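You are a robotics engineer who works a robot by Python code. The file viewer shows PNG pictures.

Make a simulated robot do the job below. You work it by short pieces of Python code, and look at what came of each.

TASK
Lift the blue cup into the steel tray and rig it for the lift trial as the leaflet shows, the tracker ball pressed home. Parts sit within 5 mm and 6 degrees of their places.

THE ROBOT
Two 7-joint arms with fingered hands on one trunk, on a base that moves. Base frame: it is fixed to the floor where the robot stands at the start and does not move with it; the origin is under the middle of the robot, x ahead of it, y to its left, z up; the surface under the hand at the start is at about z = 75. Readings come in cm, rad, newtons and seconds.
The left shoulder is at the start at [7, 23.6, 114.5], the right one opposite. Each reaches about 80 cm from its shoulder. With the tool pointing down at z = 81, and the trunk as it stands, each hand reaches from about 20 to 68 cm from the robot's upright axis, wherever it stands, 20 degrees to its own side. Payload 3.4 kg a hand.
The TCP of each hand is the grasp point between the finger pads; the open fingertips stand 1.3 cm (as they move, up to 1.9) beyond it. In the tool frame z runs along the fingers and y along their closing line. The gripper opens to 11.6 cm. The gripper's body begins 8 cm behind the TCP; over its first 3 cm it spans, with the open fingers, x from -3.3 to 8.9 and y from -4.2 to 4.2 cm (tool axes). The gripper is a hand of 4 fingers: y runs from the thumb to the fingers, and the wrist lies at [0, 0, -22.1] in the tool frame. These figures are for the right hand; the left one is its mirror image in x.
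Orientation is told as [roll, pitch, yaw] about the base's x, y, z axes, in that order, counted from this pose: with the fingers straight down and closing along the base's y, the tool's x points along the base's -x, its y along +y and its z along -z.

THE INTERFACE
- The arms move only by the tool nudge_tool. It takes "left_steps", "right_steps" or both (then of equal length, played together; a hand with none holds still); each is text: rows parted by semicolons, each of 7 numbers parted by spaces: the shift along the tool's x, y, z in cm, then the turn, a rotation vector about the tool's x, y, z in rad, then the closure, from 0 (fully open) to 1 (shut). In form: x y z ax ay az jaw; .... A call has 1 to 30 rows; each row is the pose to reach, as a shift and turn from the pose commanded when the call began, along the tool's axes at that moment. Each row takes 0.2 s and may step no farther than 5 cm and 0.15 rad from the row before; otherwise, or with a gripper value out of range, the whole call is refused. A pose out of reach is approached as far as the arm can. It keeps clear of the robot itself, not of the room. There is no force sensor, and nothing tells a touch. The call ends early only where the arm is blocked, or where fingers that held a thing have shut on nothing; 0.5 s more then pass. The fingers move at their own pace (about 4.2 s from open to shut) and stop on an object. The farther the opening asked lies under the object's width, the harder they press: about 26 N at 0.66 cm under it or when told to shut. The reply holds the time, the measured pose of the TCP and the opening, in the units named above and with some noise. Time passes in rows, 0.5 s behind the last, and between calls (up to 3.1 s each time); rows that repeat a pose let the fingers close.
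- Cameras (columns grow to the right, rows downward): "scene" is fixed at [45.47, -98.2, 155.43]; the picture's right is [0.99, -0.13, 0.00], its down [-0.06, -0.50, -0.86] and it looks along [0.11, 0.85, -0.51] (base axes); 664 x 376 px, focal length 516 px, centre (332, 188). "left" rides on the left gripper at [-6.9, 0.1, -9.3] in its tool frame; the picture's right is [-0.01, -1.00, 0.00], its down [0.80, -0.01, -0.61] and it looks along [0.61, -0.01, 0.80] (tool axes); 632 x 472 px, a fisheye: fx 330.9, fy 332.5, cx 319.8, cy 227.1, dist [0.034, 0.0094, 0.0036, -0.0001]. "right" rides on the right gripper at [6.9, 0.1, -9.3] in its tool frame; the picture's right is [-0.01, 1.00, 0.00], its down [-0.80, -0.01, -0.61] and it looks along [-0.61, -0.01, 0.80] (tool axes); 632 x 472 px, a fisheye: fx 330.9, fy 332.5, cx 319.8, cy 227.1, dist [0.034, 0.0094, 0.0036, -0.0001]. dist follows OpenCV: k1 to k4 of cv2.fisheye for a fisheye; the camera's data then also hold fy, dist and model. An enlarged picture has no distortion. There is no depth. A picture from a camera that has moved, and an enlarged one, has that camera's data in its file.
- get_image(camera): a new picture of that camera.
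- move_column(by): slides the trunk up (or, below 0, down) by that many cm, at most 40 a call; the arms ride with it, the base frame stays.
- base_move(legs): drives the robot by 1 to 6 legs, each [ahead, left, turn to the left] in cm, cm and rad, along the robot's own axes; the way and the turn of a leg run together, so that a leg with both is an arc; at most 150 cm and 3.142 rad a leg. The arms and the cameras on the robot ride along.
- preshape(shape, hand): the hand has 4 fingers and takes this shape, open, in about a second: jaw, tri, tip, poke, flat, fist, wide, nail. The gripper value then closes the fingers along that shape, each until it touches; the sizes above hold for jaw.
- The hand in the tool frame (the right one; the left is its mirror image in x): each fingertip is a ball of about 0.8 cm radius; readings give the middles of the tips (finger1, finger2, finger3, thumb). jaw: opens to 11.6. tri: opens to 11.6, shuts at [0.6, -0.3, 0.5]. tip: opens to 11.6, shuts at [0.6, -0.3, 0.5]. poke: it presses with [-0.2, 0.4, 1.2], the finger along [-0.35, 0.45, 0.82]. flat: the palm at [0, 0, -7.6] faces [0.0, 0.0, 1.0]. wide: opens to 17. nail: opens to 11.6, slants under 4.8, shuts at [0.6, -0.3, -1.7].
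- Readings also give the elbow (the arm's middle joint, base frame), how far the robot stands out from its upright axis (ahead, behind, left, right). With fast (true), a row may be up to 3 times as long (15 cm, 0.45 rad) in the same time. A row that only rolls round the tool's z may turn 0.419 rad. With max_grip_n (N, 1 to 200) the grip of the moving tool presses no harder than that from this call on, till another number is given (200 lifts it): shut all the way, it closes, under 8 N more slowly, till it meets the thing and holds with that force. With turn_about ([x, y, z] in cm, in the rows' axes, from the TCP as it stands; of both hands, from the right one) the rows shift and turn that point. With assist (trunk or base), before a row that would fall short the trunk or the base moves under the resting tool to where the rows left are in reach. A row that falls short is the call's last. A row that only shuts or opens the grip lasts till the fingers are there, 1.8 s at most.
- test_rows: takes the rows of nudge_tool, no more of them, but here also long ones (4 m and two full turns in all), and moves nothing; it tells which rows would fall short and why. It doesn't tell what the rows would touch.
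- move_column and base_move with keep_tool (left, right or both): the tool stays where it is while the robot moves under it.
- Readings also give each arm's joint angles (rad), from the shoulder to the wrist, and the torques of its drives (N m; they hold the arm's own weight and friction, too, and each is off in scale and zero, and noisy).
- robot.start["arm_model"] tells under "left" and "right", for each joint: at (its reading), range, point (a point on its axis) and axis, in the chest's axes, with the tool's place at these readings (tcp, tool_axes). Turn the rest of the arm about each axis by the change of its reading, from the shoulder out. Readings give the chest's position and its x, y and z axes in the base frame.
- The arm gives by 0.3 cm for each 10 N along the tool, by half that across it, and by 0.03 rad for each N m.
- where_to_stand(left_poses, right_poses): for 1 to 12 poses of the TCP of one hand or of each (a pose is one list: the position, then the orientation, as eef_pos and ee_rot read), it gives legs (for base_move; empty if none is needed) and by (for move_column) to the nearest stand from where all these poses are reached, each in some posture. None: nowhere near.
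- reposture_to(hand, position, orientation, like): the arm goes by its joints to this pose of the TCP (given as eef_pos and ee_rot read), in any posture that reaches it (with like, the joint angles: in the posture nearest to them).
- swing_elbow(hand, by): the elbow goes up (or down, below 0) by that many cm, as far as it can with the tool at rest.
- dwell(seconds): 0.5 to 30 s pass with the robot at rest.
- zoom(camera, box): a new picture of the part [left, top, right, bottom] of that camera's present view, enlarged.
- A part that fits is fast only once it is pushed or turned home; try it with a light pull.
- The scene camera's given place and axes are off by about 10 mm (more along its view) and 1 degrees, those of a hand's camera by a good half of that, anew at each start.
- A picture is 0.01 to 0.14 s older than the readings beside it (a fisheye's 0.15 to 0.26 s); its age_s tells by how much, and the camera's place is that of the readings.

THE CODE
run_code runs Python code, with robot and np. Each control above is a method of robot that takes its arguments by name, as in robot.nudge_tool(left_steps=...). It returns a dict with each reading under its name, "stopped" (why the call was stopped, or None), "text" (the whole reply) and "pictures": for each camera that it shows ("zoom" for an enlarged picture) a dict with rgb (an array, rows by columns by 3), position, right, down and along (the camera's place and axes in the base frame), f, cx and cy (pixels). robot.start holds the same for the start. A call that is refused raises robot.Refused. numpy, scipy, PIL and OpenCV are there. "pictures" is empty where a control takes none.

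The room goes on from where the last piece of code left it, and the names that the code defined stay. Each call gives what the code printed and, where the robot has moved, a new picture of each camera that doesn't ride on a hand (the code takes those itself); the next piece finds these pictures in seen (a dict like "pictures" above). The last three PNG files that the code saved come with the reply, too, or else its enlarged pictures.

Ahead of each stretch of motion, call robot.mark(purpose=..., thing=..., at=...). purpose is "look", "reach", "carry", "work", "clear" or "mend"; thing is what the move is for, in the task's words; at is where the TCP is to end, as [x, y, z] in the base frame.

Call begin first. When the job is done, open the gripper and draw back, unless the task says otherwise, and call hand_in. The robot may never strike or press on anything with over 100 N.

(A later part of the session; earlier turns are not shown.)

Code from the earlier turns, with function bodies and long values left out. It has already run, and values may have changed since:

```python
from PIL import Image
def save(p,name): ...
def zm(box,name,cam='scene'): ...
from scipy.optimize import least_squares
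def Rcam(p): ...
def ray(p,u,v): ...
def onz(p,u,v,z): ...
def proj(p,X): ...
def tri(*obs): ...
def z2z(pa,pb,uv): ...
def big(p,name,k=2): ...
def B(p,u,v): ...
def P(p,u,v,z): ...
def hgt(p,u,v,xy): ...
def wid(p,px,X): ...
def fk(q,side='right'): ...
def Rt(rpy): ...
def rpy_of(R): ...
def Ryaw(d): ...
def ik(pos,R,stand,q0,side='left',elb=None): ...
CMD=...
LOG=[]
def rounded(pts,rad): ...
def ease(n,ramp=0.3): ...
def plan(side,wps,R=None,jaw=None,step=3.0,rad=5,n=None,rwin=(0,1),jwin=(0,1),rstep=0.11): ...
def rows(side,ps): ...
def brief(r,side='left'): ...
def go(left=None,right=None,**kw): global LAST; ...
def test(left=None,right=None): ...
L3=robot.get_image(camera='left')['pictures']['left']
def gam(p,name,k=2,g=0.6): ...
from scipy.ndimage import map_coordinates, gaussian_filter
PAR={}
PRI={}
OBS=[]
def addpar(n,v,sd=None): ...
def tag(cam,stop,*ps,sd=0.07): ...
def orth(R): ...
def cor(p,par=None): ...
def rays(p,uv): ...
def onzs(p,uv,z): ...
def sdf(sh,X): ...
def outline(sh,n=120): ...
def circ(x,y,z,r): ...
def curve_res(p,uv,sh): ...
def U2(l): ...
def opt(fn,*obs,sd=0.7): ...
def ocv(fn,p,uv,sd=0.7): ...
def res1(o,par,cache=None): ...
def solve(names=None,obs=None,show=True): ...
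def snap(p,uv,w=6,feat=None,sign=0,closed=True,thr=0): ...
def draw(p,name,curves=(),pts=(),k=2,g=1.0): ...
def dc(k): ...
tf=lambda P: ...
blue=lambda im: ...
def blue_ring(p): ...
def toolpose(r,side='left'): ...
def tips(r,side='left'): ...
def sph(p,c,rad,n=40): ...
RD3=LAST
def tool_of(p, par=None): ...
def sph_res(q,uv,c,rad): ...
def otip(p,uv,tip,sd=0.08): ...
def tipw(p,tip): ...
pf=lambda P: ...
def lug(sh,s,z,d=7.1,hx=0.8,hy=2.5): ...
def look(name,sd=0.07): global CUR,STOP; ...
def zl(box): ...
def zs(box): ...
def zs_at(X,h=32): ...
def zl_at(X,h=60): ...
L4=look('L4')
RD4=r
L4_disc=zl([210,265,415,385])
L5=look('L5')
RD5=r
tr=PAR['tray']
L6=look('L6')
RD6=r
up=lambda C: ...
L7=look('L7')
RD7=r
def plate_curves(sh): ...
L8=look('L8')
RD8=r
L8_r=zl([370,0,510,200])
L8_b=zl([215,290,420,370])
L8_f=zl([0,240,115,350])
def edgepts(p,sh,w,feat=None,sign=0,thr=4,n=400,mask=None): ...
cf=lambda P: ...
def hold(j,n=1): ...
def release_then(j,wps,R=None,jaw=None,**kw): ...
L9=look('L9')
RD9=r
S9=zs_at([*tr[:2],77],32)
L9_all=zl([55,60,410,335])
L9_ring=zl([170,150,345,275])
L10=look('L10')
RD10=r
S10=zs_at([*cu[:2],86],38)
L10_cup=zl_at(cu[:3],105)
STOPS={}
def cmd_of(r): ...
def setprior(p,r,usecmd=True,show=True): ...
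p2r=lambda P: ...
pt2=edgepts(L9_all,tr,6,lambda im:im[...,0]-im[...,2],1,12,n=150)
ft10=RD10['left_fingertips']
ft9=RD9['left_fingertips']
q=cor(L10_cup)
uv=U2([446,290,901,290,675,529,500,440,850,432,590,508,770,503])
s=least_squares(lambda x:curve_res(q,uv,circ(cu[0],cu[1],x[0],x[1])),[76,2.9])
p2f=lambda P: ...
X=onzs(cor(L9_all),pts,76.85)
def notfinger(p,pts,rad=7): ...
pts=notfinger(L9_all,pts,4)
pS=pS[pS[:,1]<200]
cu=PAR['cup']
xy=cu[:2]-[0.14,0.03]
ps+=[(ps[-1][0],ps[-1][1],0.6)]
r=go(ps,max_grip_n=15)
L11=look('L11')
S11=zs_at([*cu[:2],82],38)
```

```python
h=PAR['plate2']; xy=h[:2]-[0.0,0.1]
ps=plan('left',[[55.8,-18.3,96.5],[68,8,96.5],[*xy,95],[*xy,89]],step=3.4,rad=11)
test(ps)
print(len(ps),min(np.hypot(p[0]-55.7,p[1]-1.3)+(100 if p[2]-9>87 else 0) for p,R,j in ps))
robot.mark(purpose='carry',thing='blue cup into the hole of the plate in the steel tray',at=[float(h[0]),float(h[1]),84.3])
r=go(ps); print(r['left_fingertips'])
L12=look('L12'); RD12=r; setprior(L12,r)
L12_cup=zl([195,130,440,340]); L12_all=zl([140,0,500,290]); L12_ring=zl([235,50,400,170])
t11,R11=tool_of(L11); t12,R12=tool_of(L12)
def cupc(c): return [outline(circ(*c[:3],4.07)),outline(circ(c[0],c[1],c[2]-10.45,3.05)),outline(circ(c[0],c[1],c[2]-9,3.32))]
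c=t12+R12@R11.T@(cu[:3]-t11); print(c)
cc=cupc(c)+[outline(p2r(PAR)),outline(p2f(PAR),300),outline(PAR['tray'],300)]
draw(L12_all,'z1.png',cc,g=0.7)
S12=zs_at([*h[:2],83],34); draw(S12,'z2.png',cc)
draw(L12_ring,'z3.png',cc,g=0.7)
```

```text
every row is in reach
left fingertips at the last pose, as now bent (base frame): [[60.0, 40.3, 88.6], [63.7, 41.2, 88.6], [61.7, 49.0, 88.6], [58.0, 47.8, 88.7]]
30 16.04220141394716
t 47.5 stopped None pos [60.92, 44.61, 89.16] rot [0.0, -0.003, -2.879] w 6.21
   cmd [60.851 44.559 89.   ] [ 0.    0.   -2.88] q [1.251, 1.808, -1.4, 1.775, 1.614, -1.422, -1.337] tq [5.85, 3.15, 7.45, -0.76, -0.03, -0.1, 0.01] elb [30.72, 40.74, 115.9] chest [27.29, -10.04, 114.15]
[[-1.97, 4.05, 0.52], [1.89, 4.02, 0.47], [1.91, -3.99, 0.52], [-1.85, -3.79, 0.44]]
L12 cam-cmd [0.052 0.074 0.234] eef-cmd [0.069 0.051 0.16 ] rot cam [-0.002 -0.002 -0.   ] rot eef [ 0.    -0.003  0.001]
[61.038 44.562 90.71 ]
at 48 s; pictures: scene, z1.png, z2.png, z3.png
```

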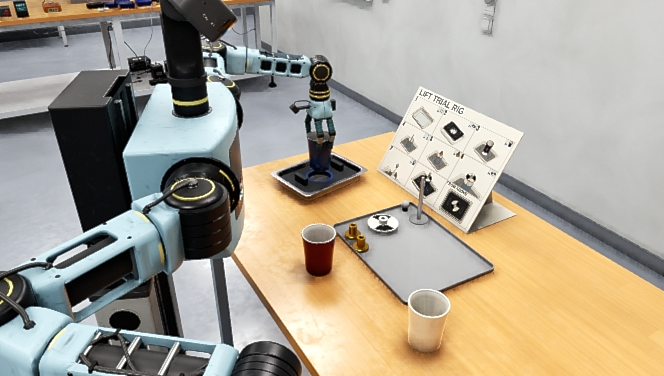

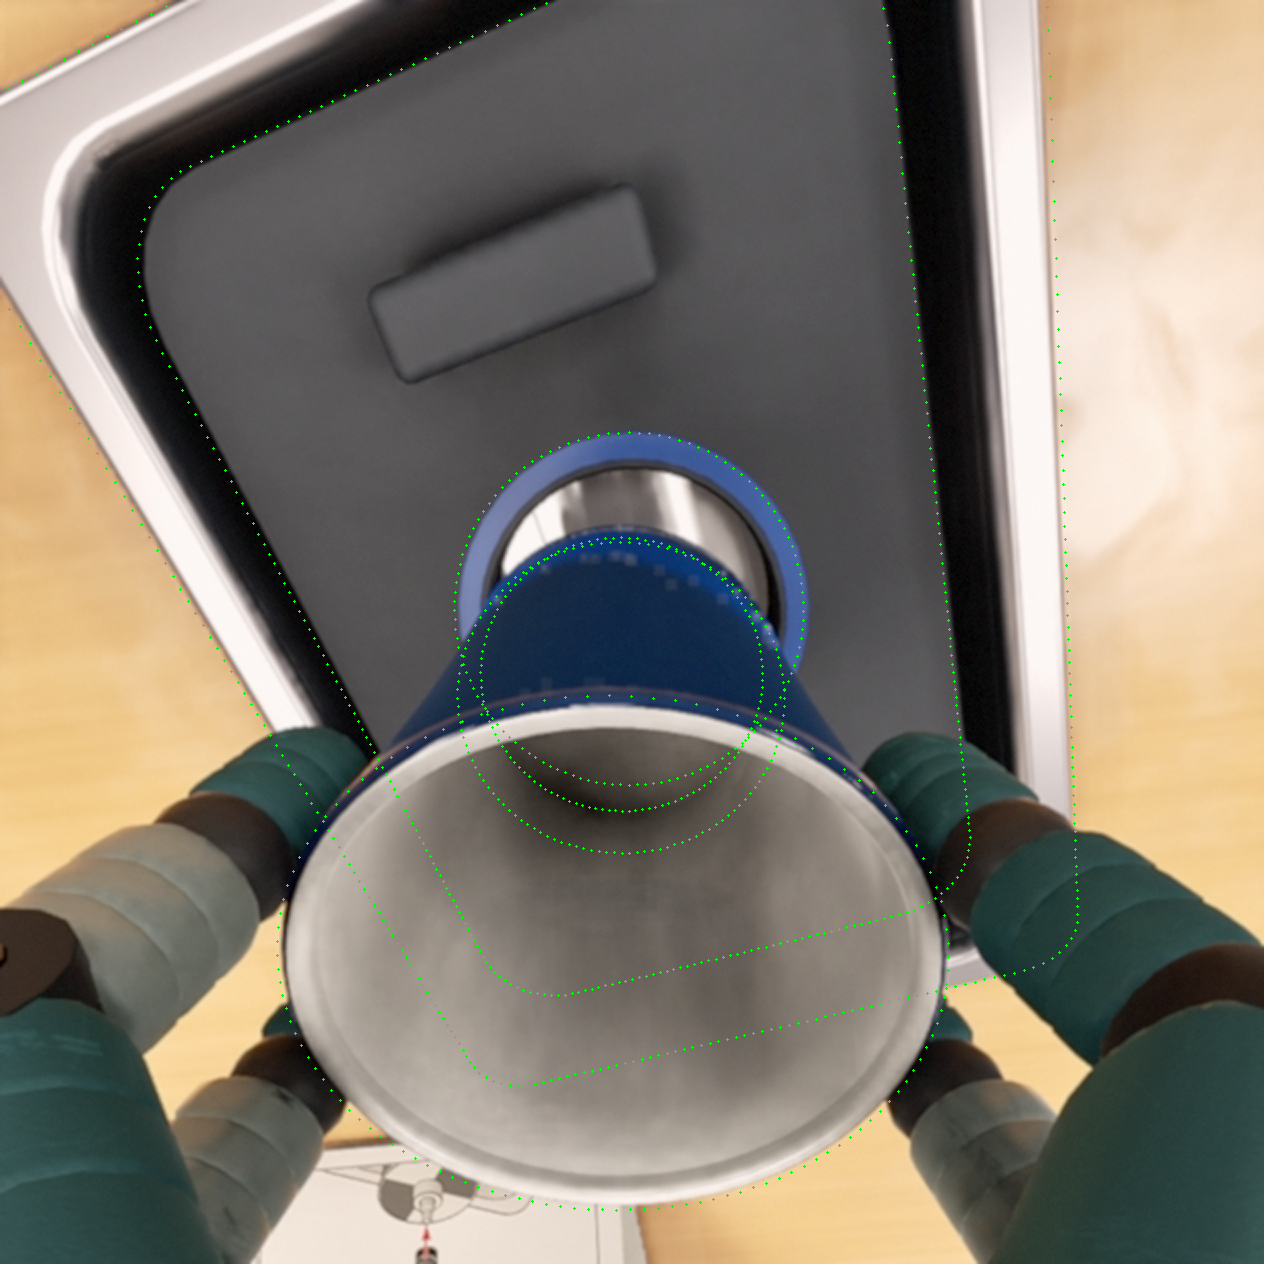

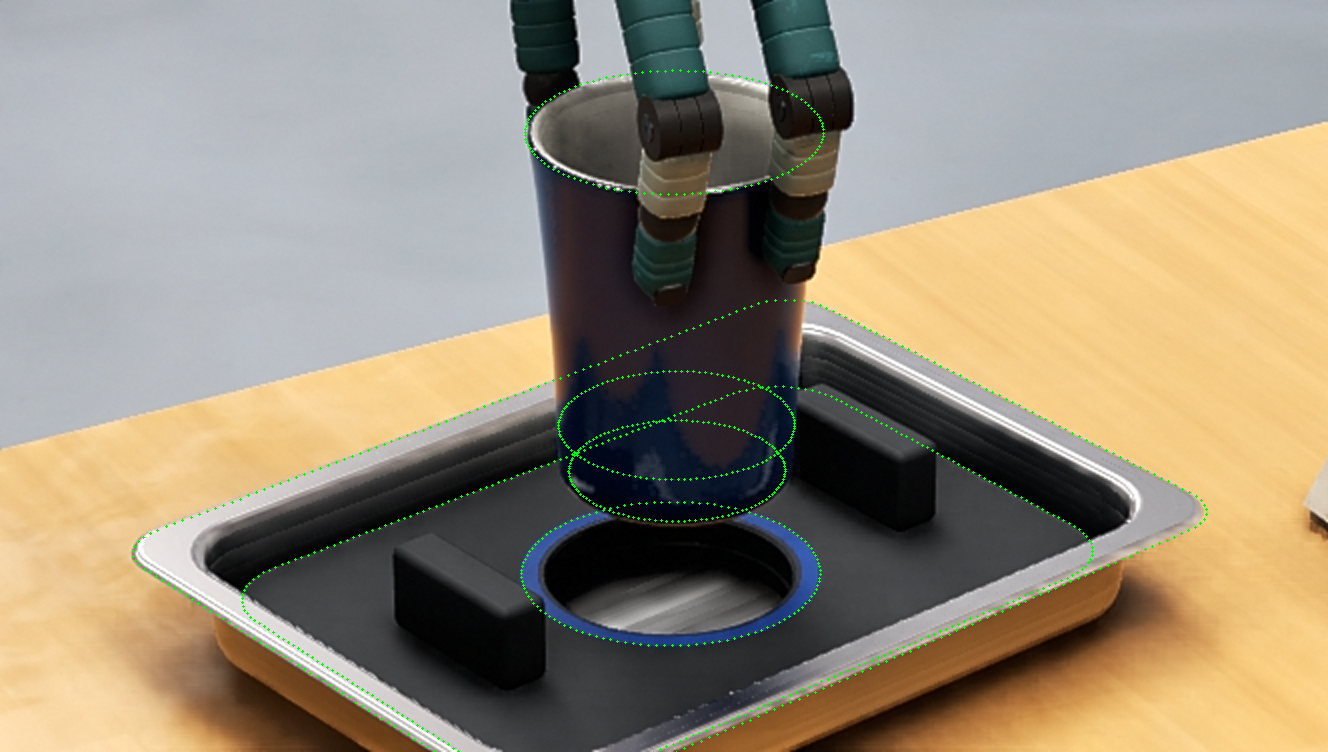

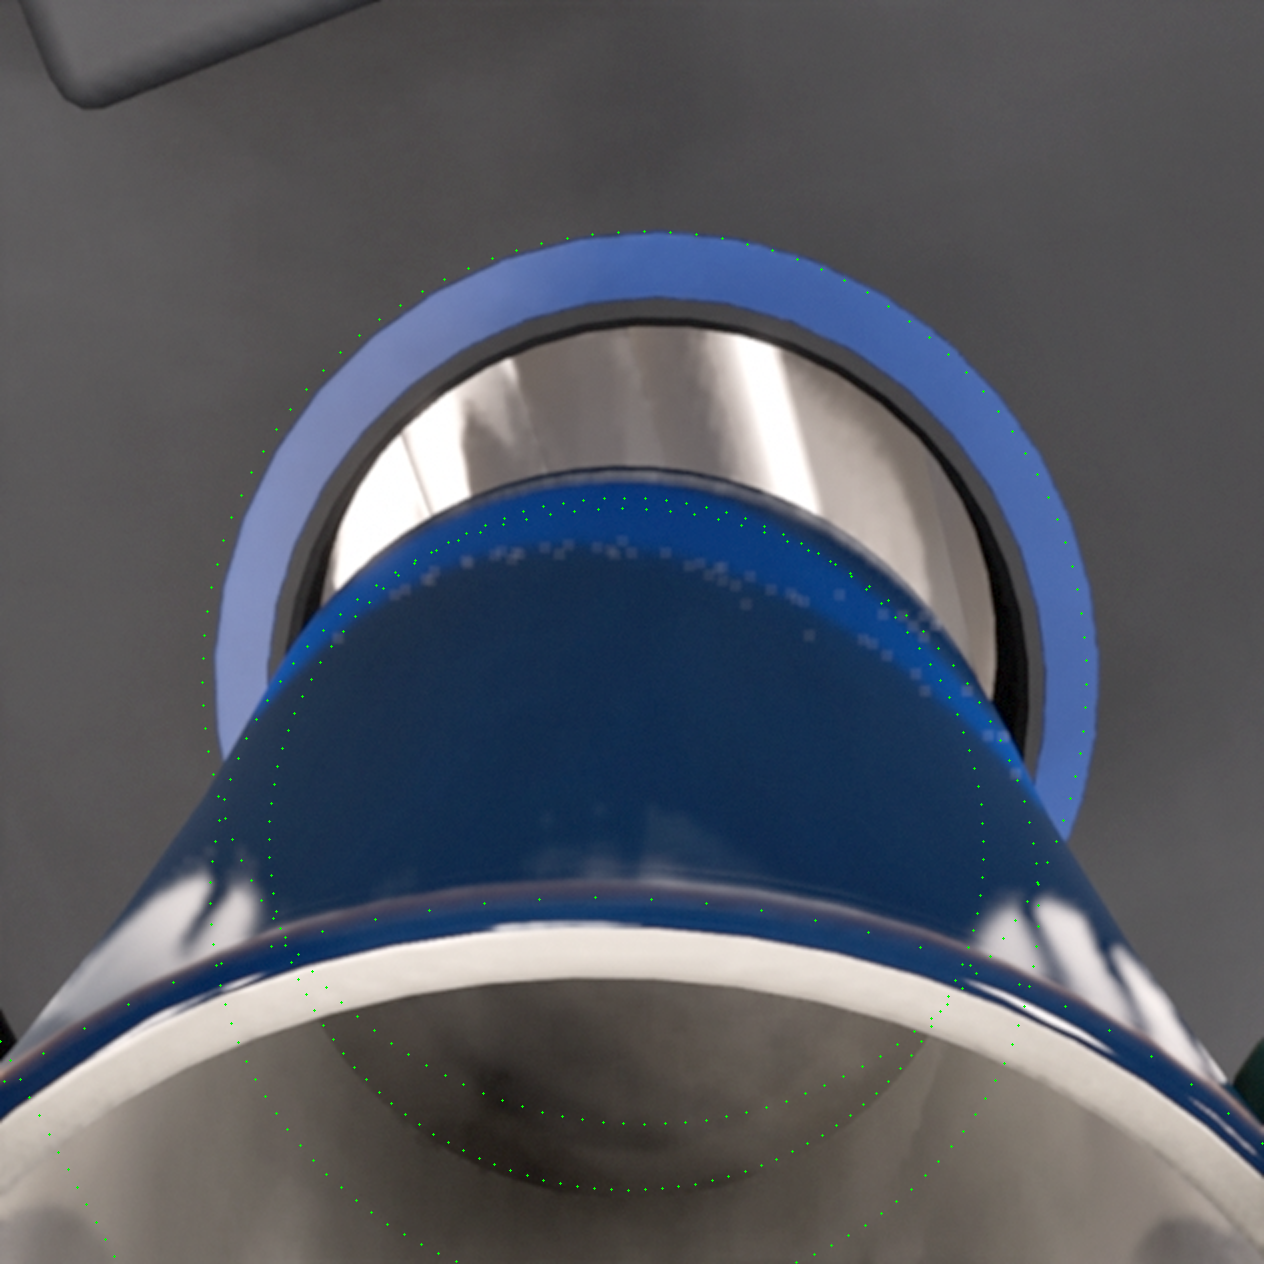

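```python
L12_wide=zl([130,0,500,150])
ocv(p2r,L12_ring,edgepts(L12_ring,p2r(PAR),10,blue,-1,8,n=80)[:],sd=0.8)
o=OBS[-1]; o['uv']=o['uv'][o['uv'][:,1]<370]
pp=notfinger(L12_wide,edgepts(L12_wide,p2f(PAR),6,lambda im:np.minimum(im.mean(2),75),-1,3,n=200),4); ocv(p2f,L12_wide,pp,sd=0.6)
pt=edgepts(L12_wide,PAR['tray'],6,lambda im:im[...,0]-im[...,2],1,4,n=200); ocv(tf,L12_wide,pt,sd=1.0)
# sharper feature: the tray outline seen at L8 and L7
for p in (L8_r,L8_b,L8_f):
    a_=edgepts(p,PAR['tray'],16,lambda im:im[...,0]-im[...,2],0,5); d=sdf(PAR['tray'],onzs(cor(p),a_,78.04)); a_=a_[np.abs(d-np.median(d))<0.12]; ocv(tf,p,a_,sd=2.0)
solve(show=['m_left','m_scene','cup','plate2','tray','s_L9','s_L12','bev'])
print([round(float(np.sqrt(np.mean(res1(o,PAR)**2))),2) for o in OBS[-8:]])
d=PAR['plate2'][:2]-PAR['tray'][:2]; a=PAR['tray'][3]; print('plate-tray along/across',d@[np.cos(a),np.sin(a)],d@[-np.sin(a),np.cos(a)])
draw(L12_wide,'z1.png',[outline(p2f(PAR),300),outline(PAR['tray'],300)],[pp,pt],g=0.7)
# cup base in the hand: base circle as fitted at L10, then its place now
q=cor(L10_cup); cu=PAR['cup']; uv=U2([672,28, 560,58, 785,57, 500,105, 850,110])
s=least_squares(lambda x:curve_res(q,uv,circ(cu[0],cu[1],75.6,x[0])),[3.2]); rb=s.x[0]; print('base r',rb,s.fun)
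q=cor(L12_ring); uv=U2([630,465, 500,488, 400,540, 330,601, 760,489, 860,542, 930,608])
zb=75.6+tool_of(L12)[0][2]-tool_of(L11)[0][2]
s=least_squares(lambda x:curve_res(q,uv,circ(x[0],x[1],zb,rb)),[61,44.5]); print('base now',s.x,s.fun,'tool',tool_of(L12)[0])
q=cor(S12); print('scene base x',hgt(q,556,455,[61,44.6]),hgt(q,797,455,[61,44.6]),hgt(q,676.5,455,[61,44.6]))
```

```text
cost 82.4 n 1441
m_scene [-0.7008 -0.3688  0.5619  0.007   0.011  -0.    ] +- [0.136 0.13  0.178 0.001 0.001 0.001]
m_left [ 0.2727  0.0169 -0.748   0.0033 -0.0085  0.0042] +- [0.032 0.026 0.036 0.001 0.001 0.001]
tray [60.9884 45.0566 78.0407  0.582  12.7834  9.5009  1.533 ] +- [0.046 0.053 0.054 0.002 0.028 0.02  0.097]
cup [ 55.526  -18.4476  85.5459   4.0711] +- [0.048 0.05  0.059 0.013]
s_L9 [-0.036  -0.0316  0.092  -0.0013  0.001  -0.0014] +- [0.042 0.043 0.041 0.001 0.001 0.002]
plate2 [60.8583 44.762  76.8437  0.5724] +- [0.044 0.049 0.054 0.002]
bev [0.038] +- [0.02]
s_L12 [-0.0186 -0.0278  0.0484 -0.0004 -0.0004  0.0005] +- [0.05  0.045 0.042 0.002 0.002 0.002]
[0.77, 0.32, 0.57, 0.32, 0.93, 0.33, 0.33, 0.54]
plate-tray along/across -0.27054764741965265 -0.1745901575783817
base r 3.250657178028402 [ 1.588 -0.056  0.877 -1.664 -0.874]
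base now [60.921 44.56 ] [ 1.128 -0.08  -0.833 -0.076  0.369 -0.198 -0.768] tool [60.92  44.614 89.181]
scene base x [57.655 44.901 80.747] [64.404 44.13  80.704] [61.037 44.596 80.683]
at 48 s; pictures: z1.png
```

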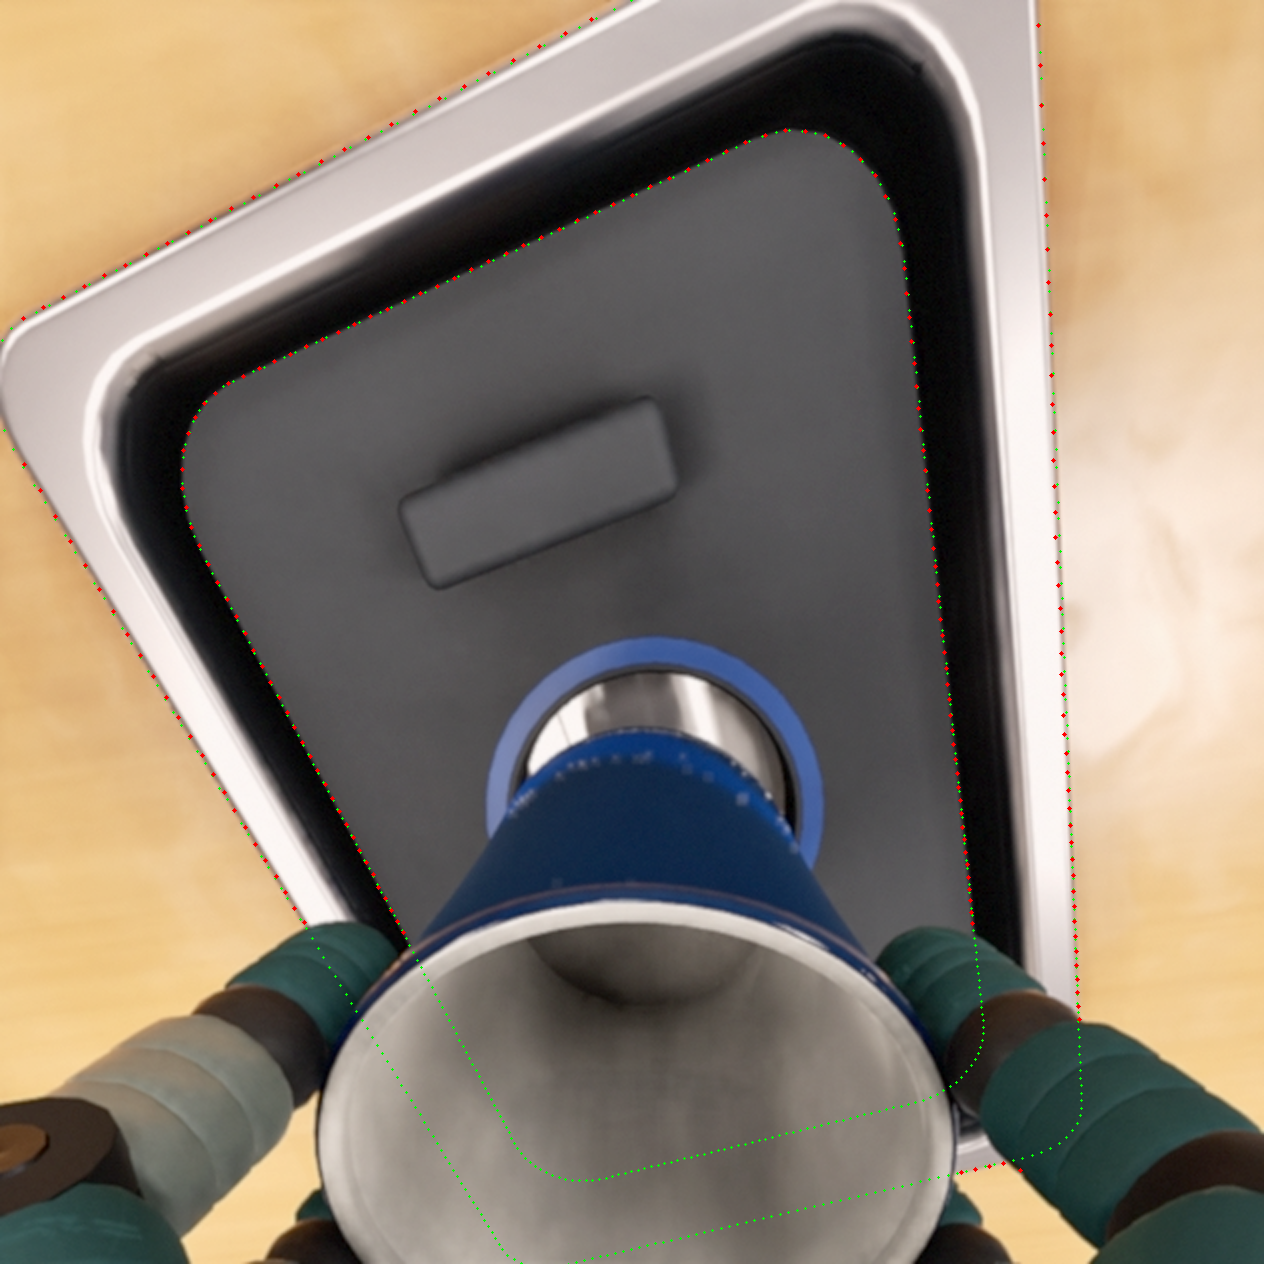

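```python
xy=CMD['left'][0][:2]+[60.87-60.97,44.80-44.57]; xy2=xy+[0.10,0.22]
r=go(plan('left',[[*xy,87.3],[*xy,85.0],[*xy2,84.45],[*xy2,84.02]],step=0.6,rad=0.4))
L13=look('L13'); RD13=r; setprior(L13,r)
L13_cup=zl([195,130,440,340]); L13_wide=zl([90,0,540,220])
t13,R13=tool_of(L13); t11,R11=tool_of(L11)
c=t13+R13@R11.T@(cu[:3]-t11); print(c)
cc=cupc(c)+[outline(p2r(PAR)),outline(p2f(PAR),300),outline(PAR['tray'],300)]
draw(L13_wide,'z1.png',cc,g=0.7)
S13=zs_at([*h[:2],81],32); draw(S13,'z2.png',cc)
```

```text
t 50.4 stopped None pos [60.79, 45.07, 84.51] rot [0.0, -0.002, -2.879] w 6.22
   cmd [60.851 45.009 84.02 ] [ 0.    0.   -2.88] q [1.183, 1.772, -1.484, 1.728, 1.6, -1.272, -1.351] tq [5.32, 3.91, 6.24, -0.65, -0.23, 0.22, -0.01] elb [32.07, 41.26, 115.56] chest [27.39, -10.02, 114.31]
L13 cam-cmd [-0.013  0.055  0.398] eef-cmd [-0.061  0.061  0.49 ] rot cam [-0.    -0.    -0.001] rot eef [ 0.    -0.002  0.001]
[60.951 44.995 85.924]
at 50 s; pictures: scene, z1.png, z2.png
```

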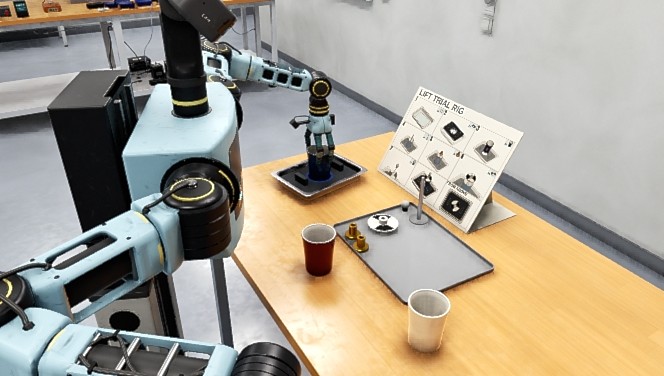

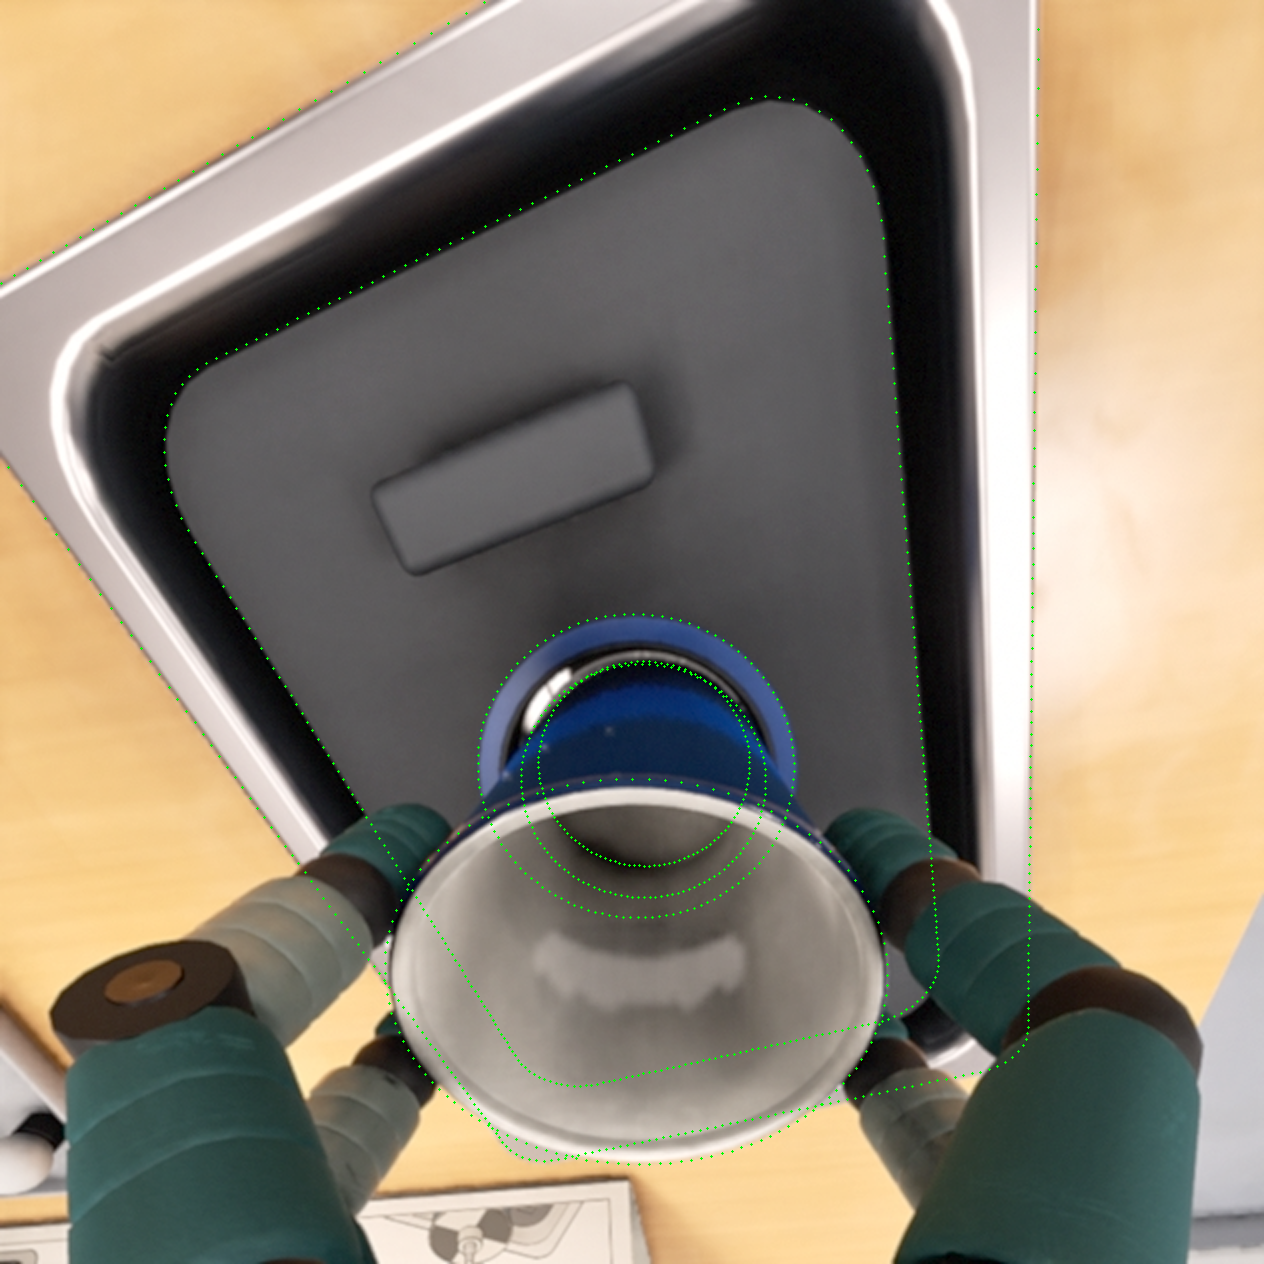

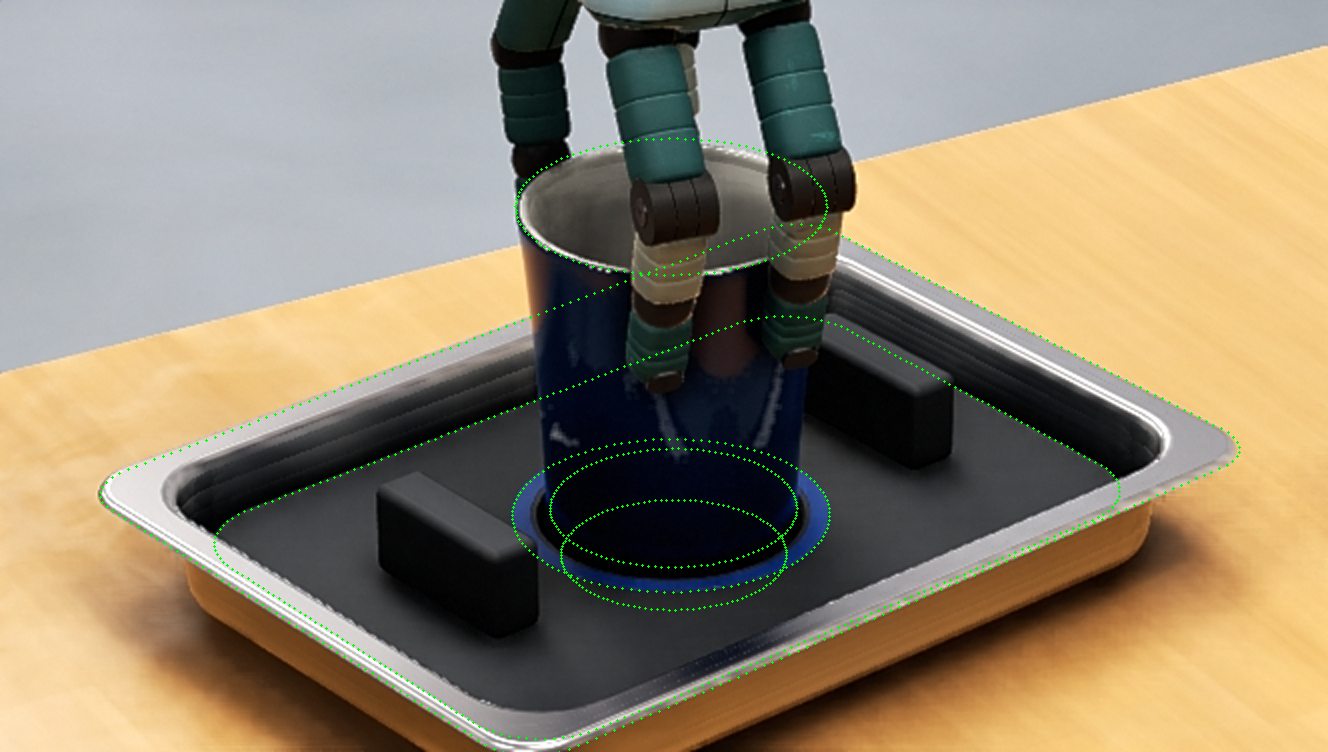

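```python
xy=CMD['left'][0][:2].copy()
robot.mark(purpose='clear',thing='blue cup',at=[62,43.5,93])
r=go(release_then(0.22,[[*xy,90],[62,43.5,93]],step=2.2,rad=3))
L14=look('L14'); RD14=r; setprior(L14,r)
L14_cup=zl_at([61,45,85],85); L14_wide=zl([140,0,520,240])
S14=zs_at([*h[:2],81],32)
cc=cupc(c)+[outline(p2r(PAR)),outline(p2f(PAR),300),outline(PAR['tray'],300)]
draw(L14_wide,'z1.png',cc,g=0.7); draw(S14,'z2.png',cc)
ma=PAR['mast']
robot.mark(purpose='reach',thing='mast',at=[float(ma[0]),float(ma[1]),86.5])
r=robot.preshape(shape='tri',hand='left'); CMD['left'][2]=0; print(r['left_fingertips'],r['left_grip_width'])
save(robot.get_image(camera='left')['pictures']['left'],'l.png')
```

```text
t 53.2 stopped None pos [61.95, 43.5, 93.3] rot [0.0, -0.002, -2.879] w 9.16
   cmd [62.  43.5 93. ] [ 0.    0.   -2.88] q [1.257, 1.782, -1.274, 1.782, 1.63, -1.548, -1.299] tq [5.99, 2.83, 6.8, -1.1, -0.01, -0.19, 0.0] elb [31.79, 40.83, 116.13] chest [27.44, -9.97, 114.3]
L14 cam-cmd [0.102 0.139 0.228] eef-cmd [-0.05  0.    0.3 ] rot cam [-0.    -0.003 -0.001] rot eef [ 0.    -0.002  0.001]
[[-1.99, 6.61, 0.45], [1.94, 6.6, 0.49], [1.87, -6.55, 0.55], [-1.94, -6.61, 0.46]] 11.61
at 54 s; pictures: scene, z1.png, z2.png, l.png
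```

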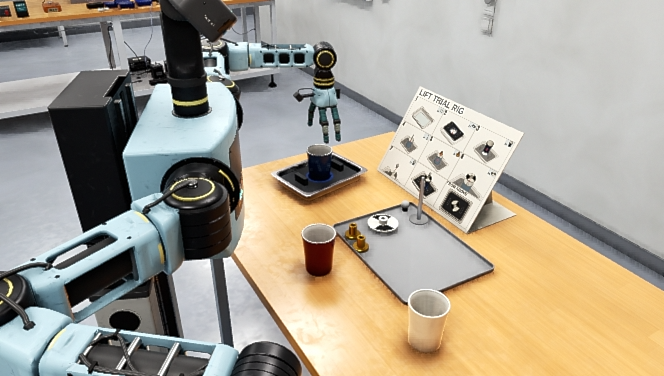

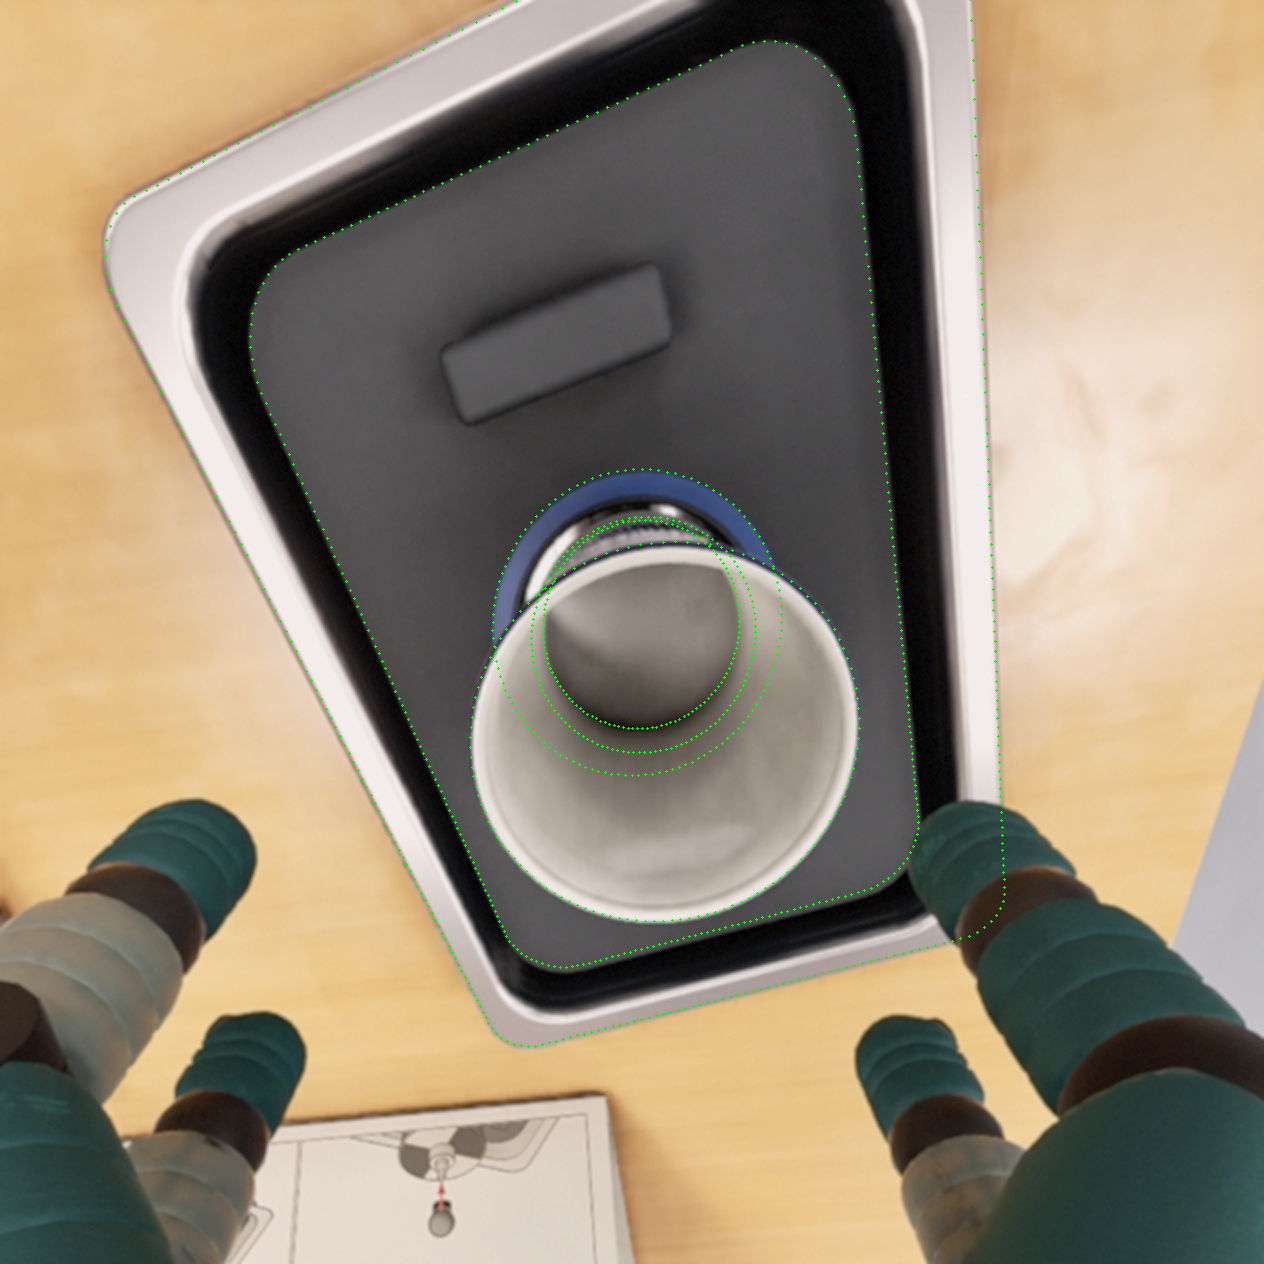

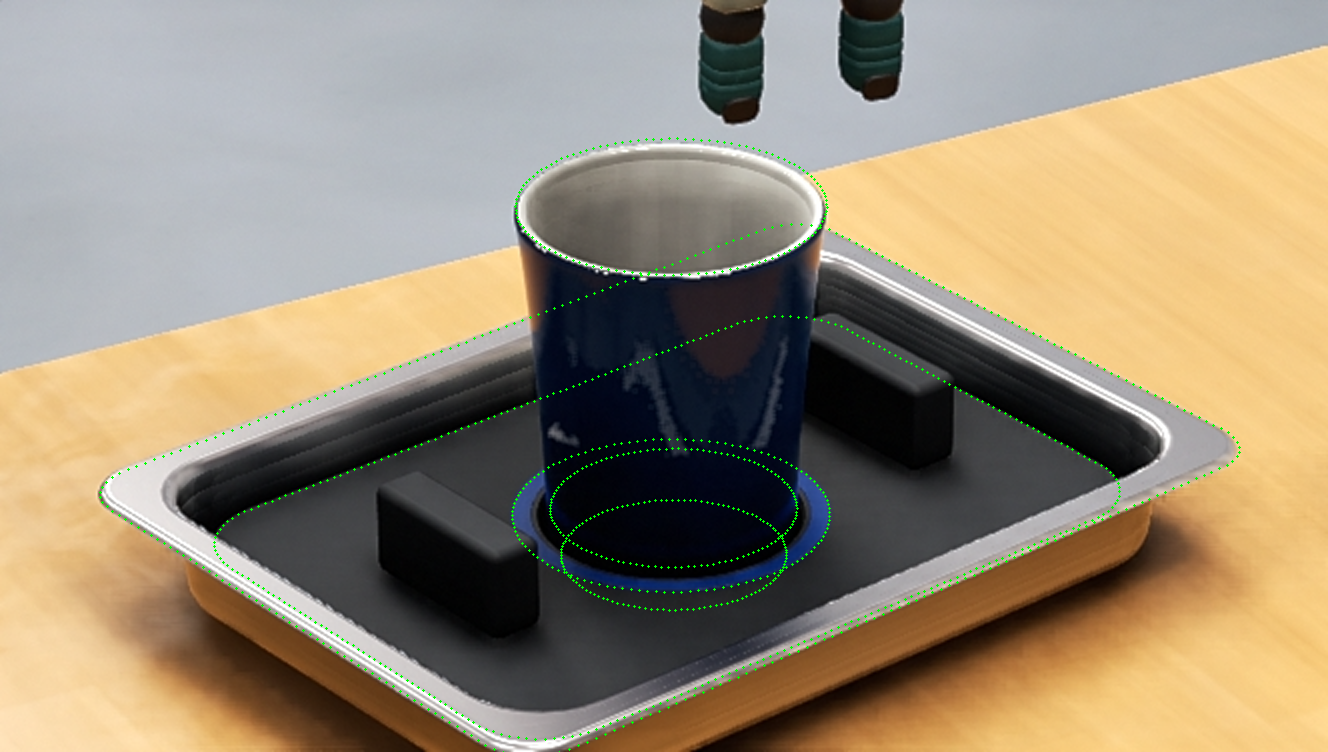

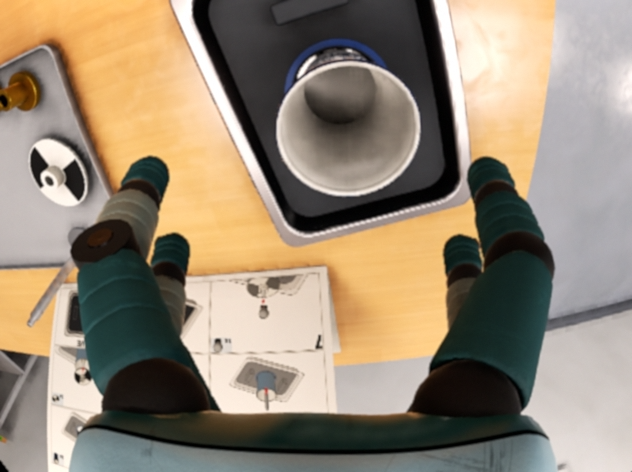

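```python
r=go(plan('left',[[ma[0],ma[1],94.5],[ma[0],ma[1],92.5]],Ryaw(-160),jaw=0.76,step=2.7,rad=10,jwin=(0,0.9)))
print(r['left_fingertips'])
L15=look('L15'); RD15=r; setprior(L15,r)
ma=PAR['mast']
def mastc(x,y,zb): return [outline(circ(x,y,zb,2.7)),outline(circ(x,y,zb+12.1,0.58),30),outline(circ(x,y,zb+13.12,0.33),20),outline(circ(x,y,zb,0.58),30)]
mc=mastc(*ma[:3])
draw(L15,'z1.png',mc+[sph(L15,c,0.8) for c in tips(r)])
S15=zs_at([*ma[:2],88],38); draw(S15,'z2.png',mc+[sph(S15,c,0.8) for c in tips(r)])
```

```text
t 58.6 stopped None pos [85.61, 18.58, 92.64] rot [-0.001, 0.0, -2.8] w 2.79
   cmd [85.658 18.49  92.5  ] [ 0.     0.    -2.793] q [1.431, 0.7, -1.321, 1.159, 1.408, -1.67, -0.789] tq [17.43, 1.3, 6.06, 1.07, 0.01, -0.1, -0.05] elb [56.99, 29.05, 111.95] chest [27.38, -10.01, 114.64]
[[-1.9, 2.25, 0.49], [1.84, 2.14, 0.44], [1.86, -2.26, 0.52], [-1.84, -2.25, 0.45]]
L15 cam-cmd [0.058 0.277 0.046] eef-cmd [-0.048  0.09   0.14 ] rot cam [ 0.001 -0.001 -0.007] rot eef [-0.001  0.    -0.007]
at 59 s; pictures: scene, z1.png, z2.png
```

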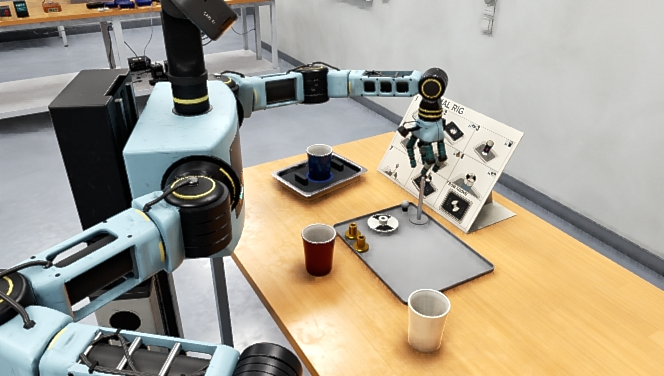

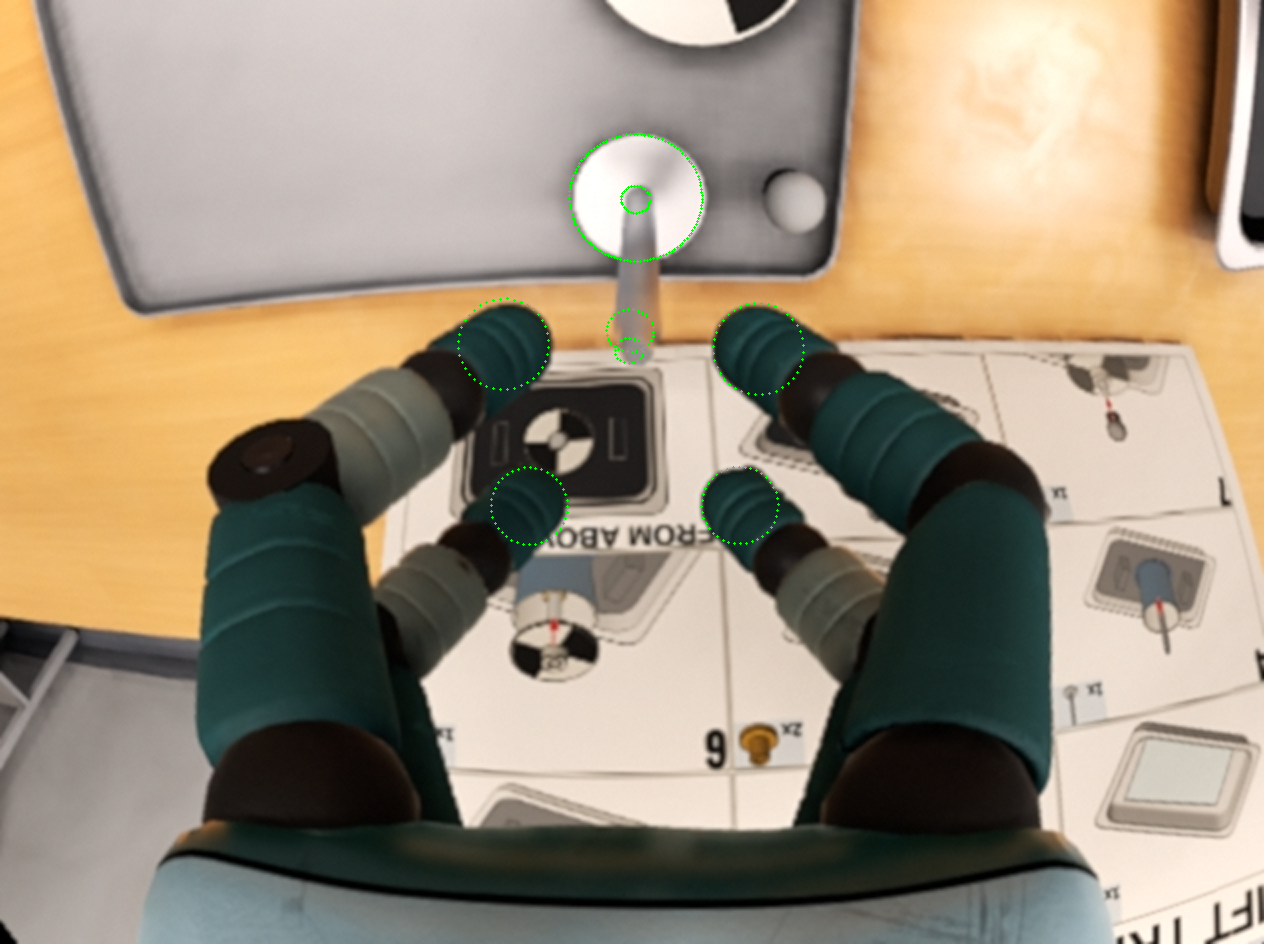

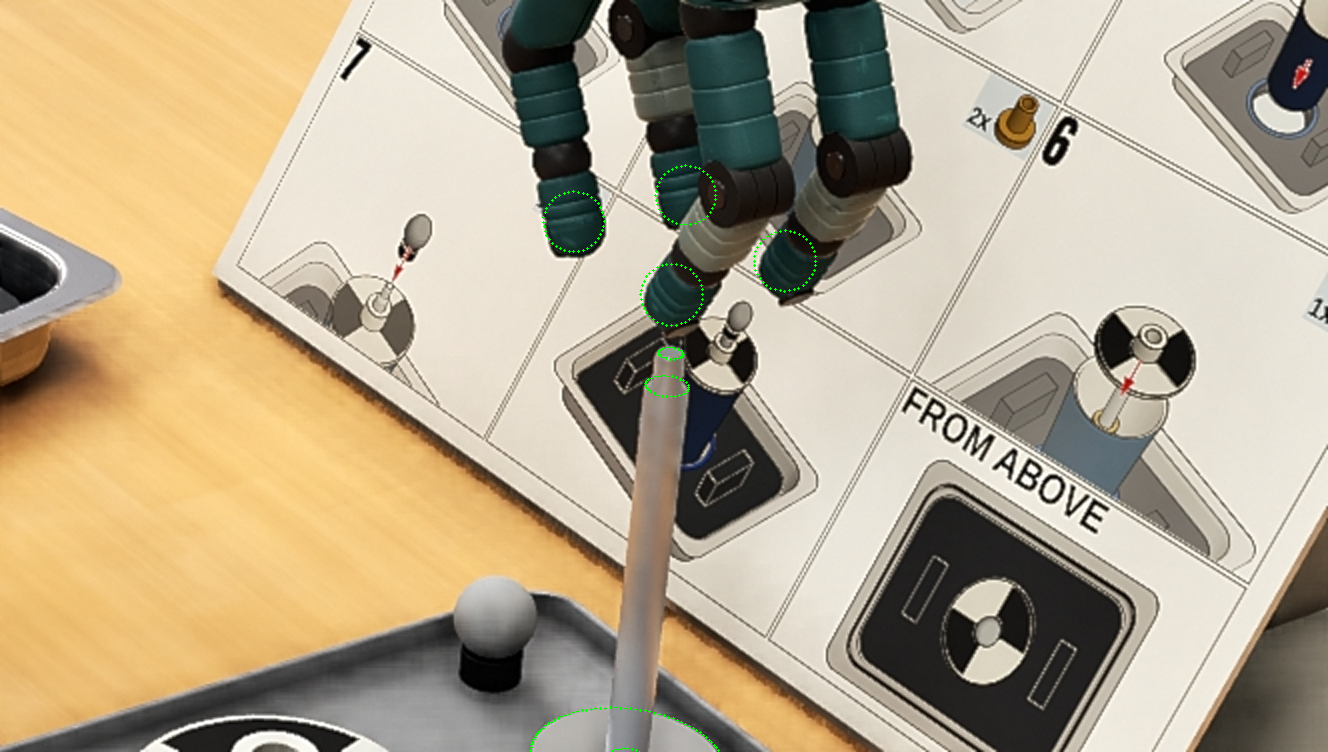

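```python
L15_mast=zl([265,55,425,195]); L15_tips=zl([225,135,410,285])
a1=zl([470,160,632,400]); a2=zl([215,175,365,350])
Image.fromarray(np.hstack([np.asarray(a1['rgb'])[::-1,::-1],np.asarray(a2['rgb'])[::-1,::-1]])).save('z3.png')
big(L15_mast,'z1.png'); big(L14_cup,'z2.png')
```

```text
at 59 s; pictures: z3.png, z1.png, z2.png
```

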